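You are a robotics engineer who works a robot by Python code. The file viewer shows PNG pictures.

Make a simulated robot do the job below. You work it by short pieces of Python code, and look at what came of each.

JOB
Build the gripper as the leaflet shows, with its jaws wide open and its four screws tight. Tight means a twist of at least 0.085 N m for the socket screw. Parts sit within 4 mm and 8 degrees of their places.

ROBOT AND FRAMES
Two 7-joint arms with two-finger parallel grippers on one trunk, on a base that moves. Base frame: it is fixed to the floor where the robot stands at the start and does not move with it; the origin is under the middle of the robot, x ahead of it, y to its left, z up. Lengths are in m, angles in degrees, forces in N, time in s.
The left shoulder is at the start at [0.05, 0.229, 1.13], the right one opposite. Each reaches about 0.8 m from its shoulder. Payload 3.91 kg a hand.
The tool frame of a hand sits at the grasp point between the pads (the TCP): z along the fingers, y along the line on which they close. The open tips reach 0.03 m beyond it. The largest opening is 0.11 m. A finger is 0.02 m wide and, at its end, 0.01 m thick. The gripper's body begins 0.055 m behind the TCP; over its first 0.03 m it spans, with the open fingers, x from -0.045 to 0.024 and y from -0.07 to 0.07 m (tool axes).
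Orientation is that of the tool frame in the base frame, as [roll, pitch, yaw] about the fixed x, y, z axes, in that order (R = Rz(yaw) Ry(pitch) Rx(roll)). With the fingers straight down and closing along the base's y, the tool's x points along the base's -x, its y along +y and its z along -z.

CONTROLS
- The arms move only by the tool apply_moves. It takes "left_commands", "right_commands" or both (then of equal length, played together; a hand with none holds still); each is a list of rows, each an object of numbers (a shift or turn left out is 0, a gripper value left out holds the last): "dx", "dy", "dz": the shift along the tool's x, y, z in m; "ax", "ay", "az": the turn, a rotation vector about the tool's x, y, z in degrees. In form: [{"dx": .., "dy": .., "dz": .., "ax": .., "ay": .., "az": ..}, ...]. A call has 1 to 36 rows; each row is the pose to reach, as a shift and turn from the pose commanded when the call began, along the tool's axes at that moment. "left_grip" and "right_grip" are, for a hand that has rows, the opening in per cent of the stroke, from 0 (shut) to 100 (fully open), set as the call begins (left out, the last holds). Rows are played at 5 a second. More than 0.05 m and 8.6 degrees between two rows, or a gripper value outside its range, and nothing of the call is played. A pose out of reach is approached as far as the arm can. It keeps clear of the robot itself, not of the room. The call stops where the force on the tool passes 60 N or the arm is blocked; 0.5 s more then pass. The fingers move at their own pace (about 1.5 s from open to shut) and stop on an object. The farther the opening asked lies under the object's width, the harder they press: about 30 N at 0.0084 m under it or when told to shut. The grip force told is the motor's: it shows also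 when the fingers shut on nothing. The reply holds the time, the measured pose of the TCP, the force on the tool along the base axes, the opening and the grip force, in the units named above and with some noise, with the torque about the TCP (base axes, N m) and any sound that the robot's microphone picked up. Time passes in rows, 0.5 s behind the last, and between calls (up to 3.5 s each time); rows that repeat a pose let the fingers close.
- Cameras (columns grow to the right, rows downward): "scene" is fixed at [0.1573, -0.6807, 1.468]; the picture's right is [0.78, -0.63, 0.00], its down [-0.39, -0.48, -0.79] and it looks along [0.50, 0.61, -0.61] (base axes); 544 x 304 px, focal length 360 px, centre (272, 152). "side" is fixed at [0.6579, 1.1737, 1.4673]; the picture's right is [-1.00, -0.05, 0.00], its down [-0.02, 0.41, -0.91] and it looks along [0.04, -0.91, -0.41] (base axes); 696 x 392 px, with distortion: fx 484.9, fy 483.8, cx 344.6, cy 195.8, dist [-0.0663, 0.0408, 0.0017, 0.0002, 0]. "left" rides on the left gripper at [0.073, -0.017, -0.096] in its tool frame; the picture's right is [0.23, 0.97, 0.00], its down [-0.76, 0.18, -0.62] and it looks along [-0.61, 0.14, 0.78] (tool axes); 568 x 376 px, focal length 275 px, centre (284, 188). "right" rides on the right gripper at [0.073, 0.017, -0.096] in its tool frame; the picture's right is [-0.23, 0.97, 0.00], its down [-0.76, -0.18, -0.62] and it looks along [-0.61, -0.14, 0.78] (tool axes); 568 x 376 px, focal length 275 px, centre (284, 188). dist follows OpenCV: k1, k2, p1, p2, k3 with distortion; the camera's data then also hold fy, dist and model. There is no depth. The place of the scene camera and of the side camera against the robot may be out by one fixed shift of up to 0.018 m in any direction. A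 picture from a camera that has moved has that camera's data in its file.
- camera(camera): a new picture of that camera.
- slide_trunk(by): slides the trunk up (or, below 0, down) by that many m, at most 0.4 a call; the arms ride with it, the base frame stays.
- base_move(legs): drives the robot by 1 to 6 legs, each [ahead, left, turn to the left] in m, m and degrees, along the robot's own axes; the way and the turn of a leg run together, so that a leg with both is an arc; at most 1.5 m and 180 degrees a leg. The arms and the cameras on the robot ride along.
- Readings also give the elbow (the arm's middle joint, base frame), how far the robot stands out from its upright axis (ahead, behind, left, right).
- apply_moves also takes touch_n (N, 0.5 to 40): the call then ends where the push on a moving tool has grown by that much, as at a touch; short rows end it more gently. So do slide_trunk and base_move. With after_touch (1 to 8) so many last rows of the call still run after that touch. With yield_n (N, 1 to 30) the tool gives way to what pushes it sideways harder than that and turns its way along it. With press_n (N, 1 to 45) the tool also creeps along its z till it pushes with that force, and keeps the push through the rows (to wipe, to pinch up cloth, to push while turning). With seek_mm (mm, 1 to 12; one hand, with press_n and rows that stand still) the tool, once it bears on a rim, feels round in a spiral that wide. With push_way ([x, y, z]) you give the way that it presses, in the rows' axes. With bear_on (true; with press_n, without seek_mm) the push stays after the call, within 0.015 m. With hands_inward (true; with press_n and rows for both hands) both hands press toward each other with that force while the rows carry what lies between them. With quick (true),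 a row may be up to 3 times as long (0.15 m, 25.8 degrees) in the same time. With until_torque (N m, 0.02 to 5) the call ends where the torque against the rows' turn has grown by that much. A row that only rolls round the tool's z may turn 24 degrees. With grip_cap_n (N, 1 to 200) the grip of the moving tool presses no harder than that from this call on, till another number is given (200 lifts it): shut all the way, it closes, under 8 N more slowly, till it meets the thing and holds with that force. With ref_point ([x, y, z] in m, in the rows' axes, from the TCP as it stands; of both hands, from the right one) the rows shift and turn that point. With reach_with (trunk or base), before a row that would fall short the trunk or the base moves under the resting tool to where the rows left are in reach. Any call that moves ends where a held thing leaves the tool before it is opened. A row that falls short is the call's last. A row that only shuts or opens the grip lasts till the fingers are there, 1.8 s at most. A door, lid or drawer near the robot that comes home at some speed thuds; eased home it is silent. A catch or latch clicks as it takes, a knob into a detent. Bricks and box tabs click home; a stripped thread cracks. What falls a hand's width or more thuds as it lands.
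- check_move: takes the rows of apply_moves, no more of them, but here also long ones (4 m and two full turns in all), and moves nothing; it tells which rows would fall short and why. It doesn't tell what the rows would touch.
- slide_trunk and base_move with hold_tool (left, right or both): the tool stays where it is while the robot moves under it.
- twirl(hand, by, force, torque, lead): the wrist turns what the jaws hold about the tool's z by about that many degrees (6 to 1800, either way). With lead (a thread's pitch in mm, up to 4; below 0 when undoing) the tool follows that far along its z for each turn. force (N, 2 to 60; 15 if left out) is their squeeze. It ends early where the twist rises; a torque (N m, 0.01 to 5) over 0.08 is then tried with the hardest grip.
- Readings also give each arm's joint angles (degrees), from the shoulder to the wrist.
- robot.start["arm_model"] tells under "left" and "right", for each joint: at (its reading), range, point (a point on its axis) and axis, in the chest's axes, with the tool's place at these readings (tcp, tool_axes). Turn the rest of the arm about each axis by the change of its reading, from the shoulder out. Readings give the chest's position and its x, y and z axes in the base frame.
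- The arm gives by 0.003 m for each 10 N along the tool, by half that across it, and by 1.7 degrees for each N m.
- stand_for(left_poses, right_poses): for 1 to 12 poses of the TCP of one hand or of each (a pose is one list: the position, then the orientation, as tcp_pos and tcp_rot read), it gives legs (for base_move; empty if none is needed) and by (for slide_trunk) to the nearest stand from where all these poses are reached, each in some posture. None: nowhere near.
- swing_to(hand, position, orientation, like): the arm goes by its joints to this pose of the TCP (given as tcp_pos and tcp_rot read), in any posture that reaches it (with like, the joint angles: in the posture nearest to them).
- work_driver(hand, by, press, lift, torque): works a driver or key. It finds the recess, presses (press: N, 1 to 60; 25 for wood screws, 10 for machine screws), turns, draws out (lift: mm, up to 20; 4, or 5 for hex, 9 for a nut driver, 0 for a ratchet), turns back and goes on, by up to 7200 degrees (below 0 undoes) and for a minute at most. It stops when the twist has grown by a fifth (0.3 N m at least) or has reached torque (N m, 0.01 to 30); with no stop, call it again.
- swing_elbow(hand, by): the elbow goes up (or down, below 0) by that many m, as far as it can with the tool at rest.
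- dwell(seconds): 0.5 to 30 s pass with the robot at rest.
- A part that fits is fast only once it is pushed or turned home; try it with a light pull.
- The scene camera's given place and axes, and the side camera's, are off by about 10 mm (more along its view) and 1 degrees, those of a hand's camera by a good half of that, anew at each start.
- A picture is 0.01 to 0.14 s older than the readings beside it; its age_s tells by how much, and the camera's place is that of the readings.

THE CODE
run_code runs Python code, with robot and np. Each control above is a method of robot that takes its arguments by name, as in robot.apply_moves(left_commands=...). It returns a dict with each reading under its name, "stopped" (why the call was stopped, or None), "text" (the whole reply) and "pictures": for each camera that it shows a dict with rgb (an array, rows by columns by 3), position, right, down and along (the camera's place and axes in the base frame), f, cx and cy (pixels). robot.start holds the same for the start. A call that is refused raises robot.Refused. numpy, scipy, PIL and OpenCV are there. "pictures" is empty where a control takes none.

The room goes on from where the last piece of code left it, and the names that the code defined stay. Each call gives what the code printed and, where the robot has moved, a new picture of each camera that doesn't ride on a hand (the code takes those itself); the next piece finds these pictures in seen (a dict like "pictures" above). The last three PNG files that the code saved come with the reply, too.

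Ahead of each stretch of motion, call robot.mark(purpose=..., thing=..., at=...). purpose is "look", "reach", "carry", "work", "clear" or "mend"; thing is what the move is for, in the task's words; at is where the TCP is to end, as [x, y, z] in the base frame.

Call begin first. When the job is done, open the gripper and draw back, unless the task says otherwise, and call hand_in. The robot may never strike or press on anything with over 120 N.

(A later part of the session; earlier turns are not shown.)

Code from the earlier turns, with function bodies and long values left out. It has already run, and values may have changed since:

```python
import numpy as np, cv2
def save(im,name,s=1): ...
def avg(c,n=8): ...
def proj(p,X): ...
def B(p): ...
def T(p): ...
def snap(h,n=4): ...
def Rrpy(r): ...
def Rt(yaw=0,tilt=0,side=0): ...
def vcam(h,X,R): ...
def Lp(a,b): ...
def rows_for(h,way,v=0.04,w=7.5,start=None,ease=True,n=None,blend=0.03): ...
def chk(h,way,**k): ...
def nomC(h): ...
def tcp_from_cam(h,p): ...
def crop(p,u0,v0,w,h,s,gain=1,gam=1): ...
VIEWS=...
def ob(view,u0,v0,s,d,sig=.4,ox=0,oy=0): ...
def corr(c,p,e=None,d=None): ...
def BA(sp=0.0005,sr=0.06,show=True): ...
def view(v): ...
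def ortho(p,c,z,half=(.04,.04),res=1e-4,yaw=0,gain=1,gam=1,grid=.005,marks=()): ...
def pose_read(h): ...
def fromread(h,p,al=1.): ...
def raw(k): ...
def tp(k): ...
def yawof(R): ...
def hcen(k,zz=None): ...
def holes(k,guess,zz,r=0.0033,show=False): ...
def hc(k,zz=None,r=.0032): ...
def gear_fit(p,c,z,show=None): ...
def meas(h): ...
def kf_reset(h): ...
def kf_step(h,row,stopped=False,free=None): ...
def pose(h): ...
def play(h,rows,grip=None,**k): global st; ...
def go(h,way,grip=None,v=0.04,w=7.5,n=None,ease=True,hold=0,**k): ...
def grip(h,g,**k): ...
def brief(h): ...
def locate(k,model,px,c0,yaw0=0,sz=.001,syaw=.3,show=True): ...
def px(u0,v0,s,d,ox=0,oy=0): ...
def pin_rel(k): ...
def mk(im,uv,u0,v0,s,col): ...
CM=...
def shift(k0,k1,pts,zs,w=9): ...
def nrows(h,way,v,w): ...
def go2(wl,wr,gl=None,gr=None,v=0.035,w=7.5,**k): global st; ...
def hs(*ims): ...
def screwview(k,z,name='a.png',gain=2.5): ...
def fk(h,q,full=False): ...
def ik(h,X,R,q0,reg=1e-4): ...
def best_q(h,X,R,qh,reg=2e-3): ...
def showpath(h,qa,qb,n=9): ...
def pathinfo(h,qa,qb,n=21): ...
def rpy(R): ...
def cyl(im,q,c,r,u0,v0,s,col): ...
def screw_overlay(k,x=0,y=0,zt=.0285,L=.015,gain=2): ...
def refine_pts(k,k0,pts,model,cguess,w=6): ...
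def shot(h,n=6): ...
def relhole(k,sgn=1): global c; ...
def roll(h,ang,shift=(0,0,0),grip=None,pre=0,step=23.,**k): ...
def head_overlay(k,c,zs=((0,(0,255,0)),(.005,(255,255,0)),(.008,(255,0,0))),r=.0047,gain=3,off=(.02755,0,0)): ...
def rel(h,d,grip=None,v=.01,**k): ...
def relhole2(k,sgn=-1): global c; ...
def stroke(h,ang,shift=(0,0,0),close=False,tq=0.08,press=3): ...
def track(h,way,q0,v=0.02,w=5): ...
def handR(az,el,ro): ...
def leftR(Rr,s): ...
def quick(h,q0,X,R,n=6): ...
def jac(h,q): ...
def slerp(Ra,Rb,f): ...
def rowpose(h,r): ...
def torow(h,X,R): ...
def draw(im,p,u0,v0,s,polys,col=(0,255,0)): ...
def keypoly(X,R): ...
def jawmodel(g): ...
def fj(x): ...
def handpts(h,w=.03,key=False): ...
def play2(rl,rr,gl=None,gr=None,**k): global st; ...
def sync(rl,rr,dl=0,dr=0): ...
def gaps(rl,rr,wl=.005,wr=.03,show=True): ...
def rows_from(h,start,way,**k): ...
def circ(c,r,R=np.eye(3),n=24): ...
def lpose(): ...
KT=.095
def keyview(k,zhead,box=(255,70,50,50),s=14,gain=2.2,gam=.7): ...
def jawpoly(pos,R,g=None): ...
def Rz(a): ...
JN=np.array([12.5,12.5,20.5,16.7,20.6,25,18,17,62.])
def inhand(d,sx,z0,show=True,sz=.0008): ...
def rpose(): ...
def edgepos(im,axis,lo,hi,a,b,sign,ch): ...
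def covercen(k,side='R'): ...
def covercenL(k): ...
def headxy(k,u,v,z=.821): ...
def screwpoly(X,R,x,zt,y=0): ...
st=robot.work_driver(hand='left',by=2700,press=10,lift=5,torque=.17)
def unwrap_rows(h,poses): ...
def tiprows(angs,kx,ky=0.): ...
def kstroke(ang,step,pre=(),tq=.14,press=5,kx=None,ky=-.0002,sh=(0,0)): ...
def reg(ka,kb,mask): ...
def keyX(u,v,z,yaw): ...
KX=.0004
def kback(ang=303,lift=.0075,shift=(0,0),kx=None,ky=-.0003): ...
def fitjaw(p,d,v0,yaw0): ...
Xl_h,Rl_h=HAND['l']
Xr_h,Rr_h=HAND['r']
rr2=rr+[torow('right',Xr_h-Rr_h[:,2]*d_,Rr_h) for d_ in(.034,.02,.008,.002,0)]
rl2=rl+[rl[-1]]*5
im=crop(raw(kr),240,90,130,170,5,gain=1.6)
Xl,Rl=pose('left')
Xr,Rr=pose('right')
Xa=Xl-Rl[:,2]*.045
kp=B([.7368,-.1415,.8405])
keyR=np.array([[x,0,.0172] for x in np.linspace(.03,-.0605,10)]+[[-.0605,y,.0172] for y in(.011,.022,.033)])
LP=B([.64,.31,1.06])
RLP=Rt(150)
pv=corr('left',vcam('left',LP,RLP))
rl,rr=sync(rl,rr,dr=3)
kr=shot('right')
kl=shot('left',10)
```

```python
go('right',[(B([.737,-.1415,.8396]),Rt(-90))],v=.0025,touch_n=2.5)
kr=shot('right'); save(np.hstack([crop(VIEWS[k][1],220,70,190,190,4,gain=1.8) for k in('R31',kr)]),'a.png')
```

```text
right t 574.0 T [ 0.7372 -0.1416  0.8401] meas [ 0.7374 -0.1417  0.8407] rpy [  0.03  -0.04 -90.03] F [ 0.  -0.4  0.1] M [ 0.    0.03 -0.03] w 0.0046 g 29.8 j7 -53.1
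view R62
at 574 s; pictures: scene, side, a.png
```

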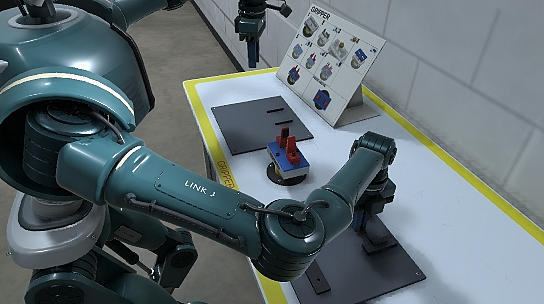

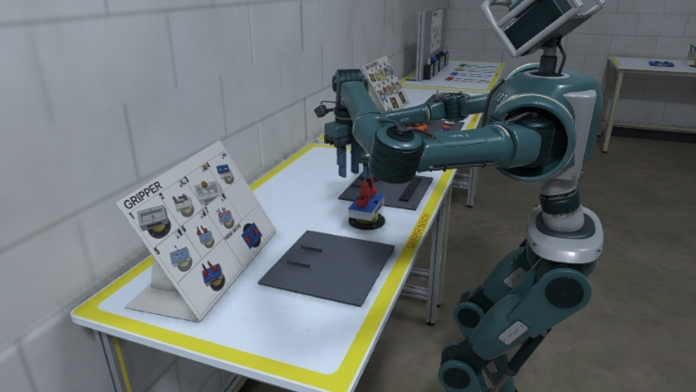

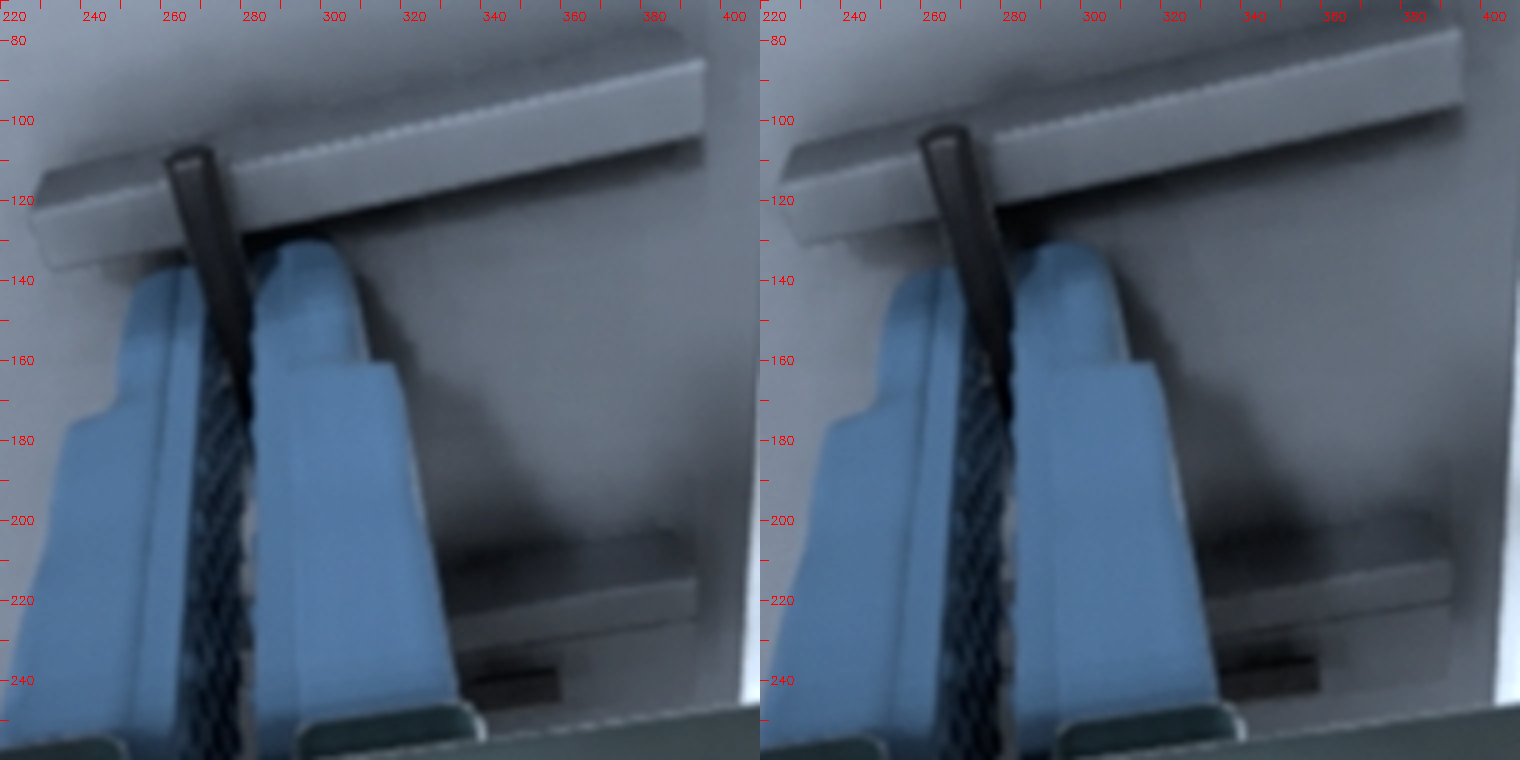

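```python
end=B([.66,-.25,.96])
robot.mark(purpose='clear',thing='hex key',at=list(map(float,end)))
grip('right',30)
kr=shot('right'); save(VIEWS[kr][1]['rgb'],'a.png',2)
X,R=pose('right')
way=[(X+[0,0,.06],R),(end,Rt(-95))]
chk('right',way,v=.025)
go('right',way,v=.025,grip=70)
S=avg('scene',10); D=avg('side',10)
save(crop(S,235,105,190,190,6,gain=1.4),'b.png'); save(crop(D,320,160,130,85,9,gain=1.4),'c.png')
```

```text
right t 574.8 T [ 0.7372 -0.1416  0.8401] meas [ 0.7374 -0.1417  0.8406] rpy [  0.03  -0.04 -90.03] F [-0.   0.4  0.2] M [-0.01 -0.01  0.  ] w 0.0324 g 0.1 j7 -53.2
view R63
every row is in reach
right t 577.3 T [ 0.6593 -0.2499  0.9605] meas [ 0.6584 -0.2497  0.9612] rpy [ -0.07   0.11 -95.03] F [ 0.3  0.6 -0.3] M [-0.02  0.    0.03] w 0.0766 g 0.0 j7 -50.9
at 577 s; pictures: scene, side, a.png, b.png, c.png
```

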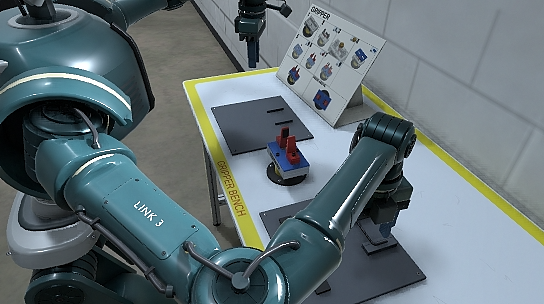

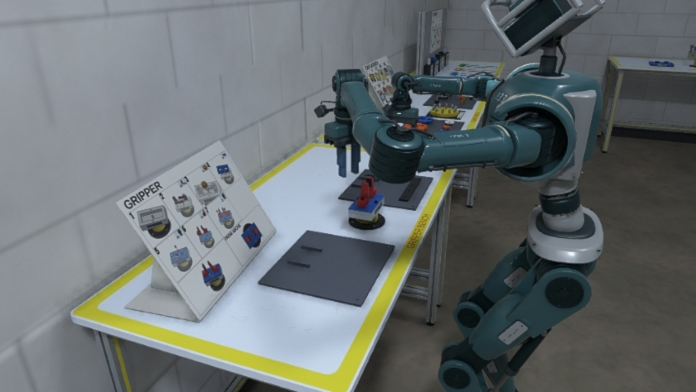

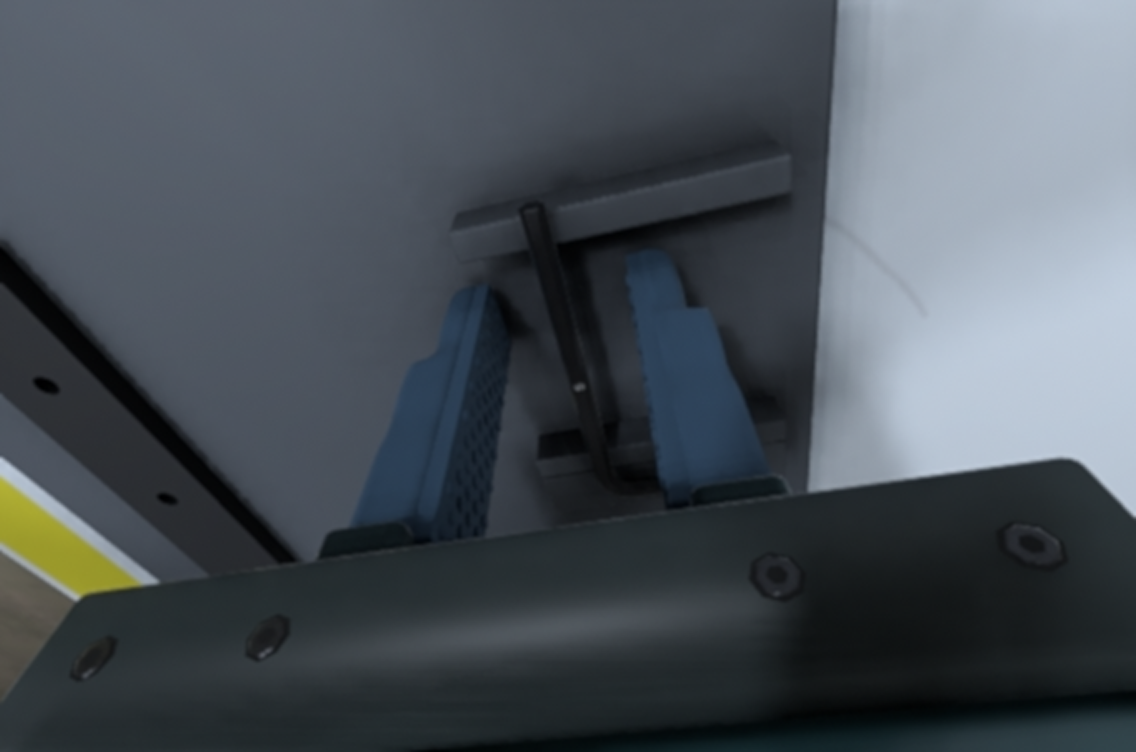

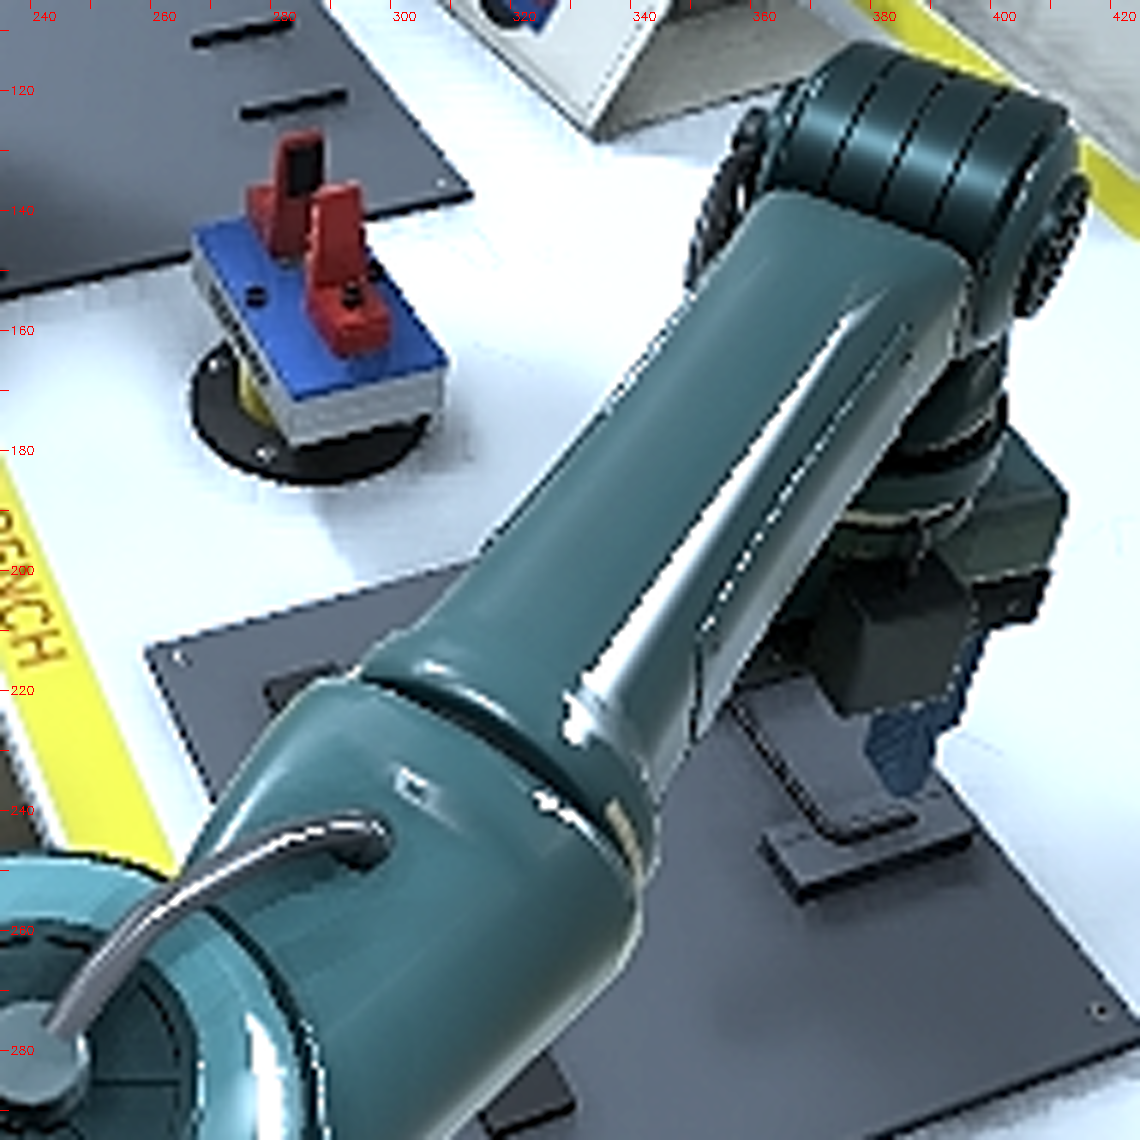

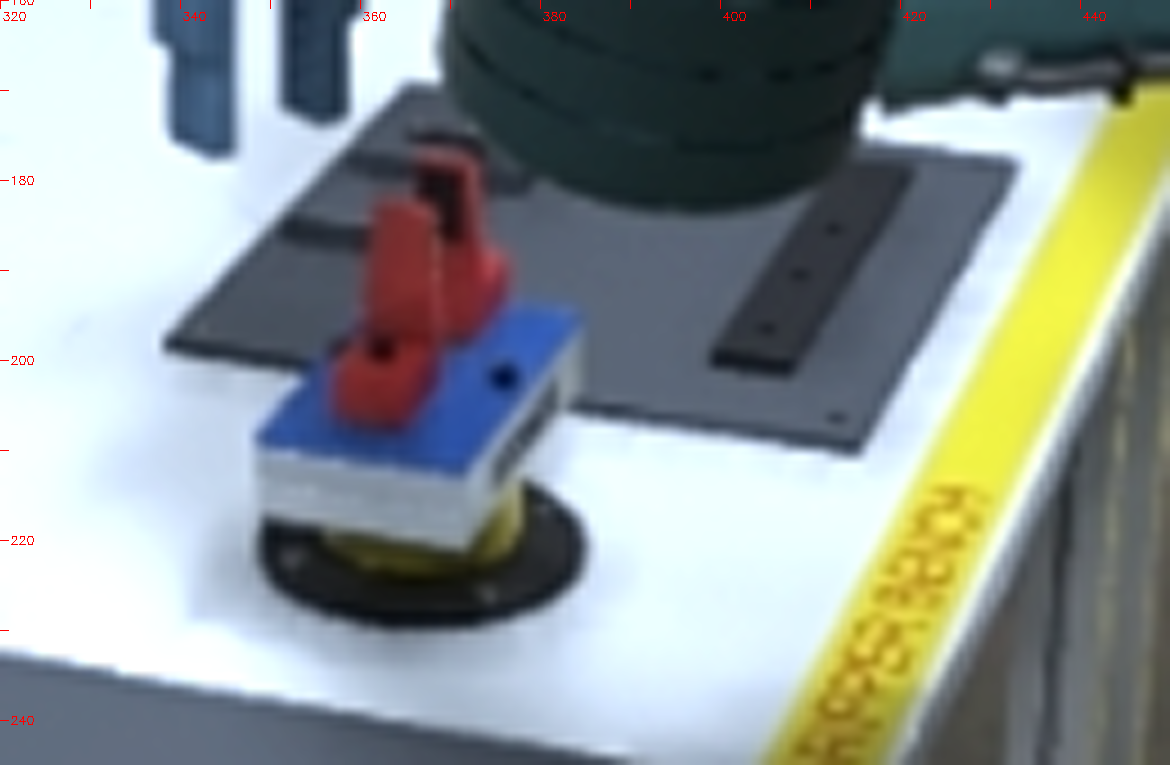

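```python
p=raw('L79'); im=crop(p,140,25,130,165,6,gain=1.5); im0=im.copy()
cv=np.array([[35,62.2],[35,-62.2],[-35,-62.2],[-35,62.2],[35,62.2]])*1e-3
cc,cy=locate('L79',CM,{'cfl':(313/2,324/2),'cfr':(400/2,72/2),'cnl':(443/2,363/2)},np.array([.6625,.103,.8637]))
draw(im,p,140,25,6,[np.array([B([cc[0]+a,cc[1]+b,cc[2]]) for a,b in cv])],(255,255,0))
draw(im,p,140,25,6,jawpoly(B(cc+[-.0004,.0408,.0059]),Rz(-90),JN)+jawpoly(B(cc+[-.0004,-.0399,.0059]),Rz(90),JN))
save(np.hstack([im0,im]),'a.png')
```

```text
locate [ 0.6606  0.101   0.8623 -0.098 ] res px {'cfl': [0.6, 0.8], 'cfr': [0.3, -0.7], 'cnl': [-0.9, 0.0]}
at 577 s; pictures: a.png
```

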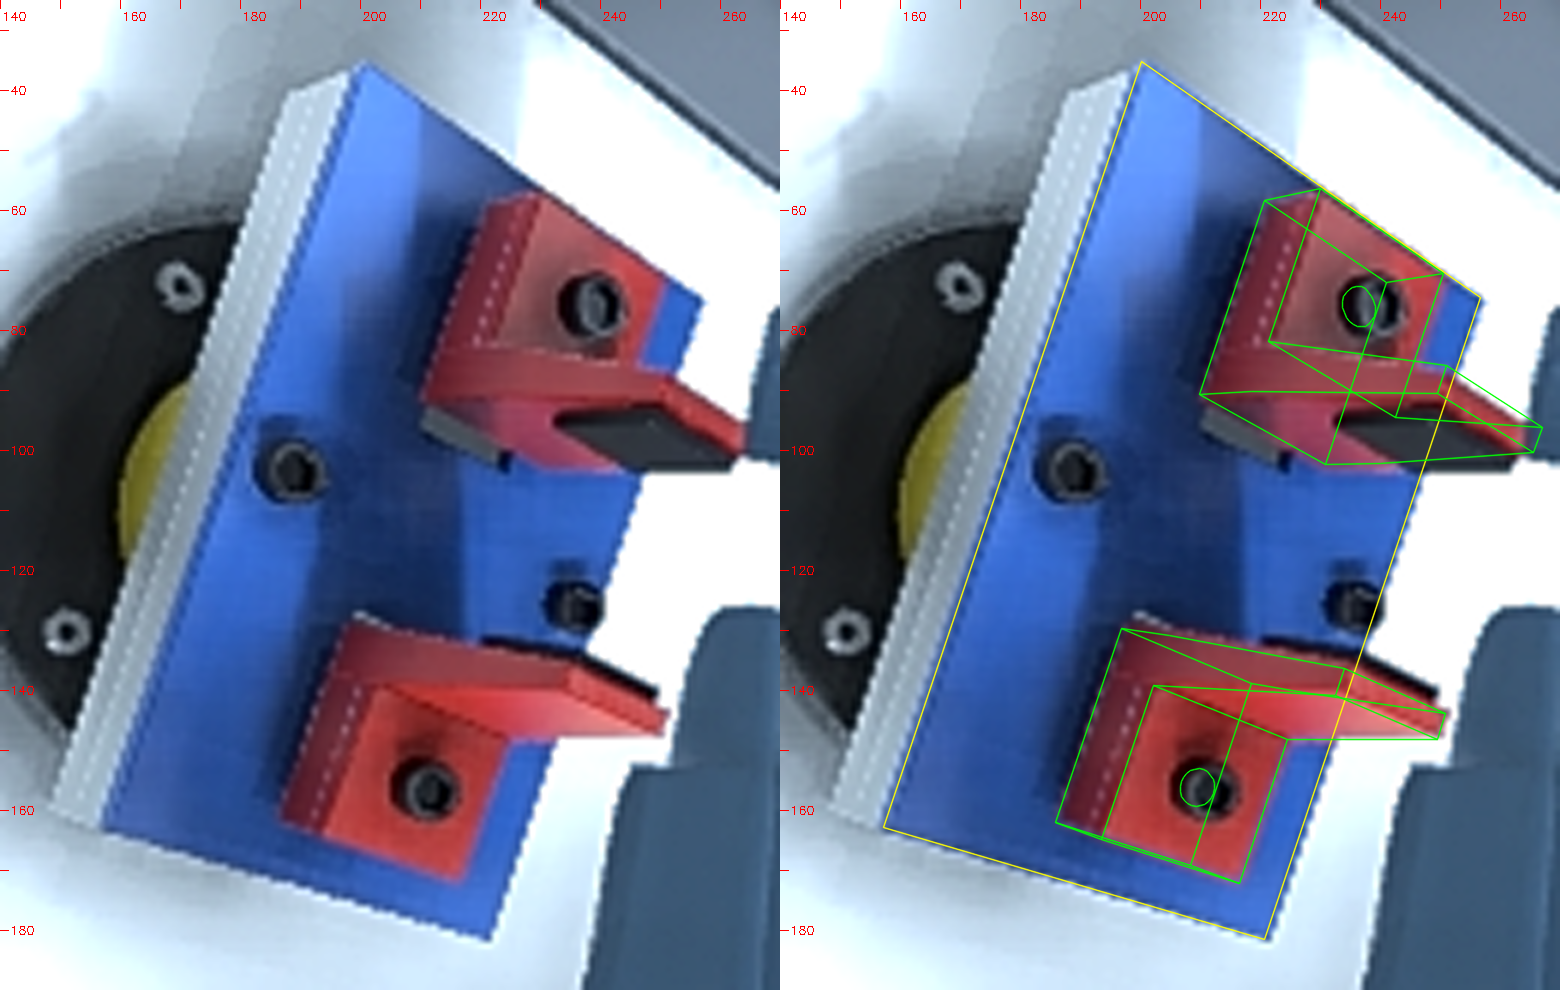

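Request:
hand_in()

```text
Handed in.
```

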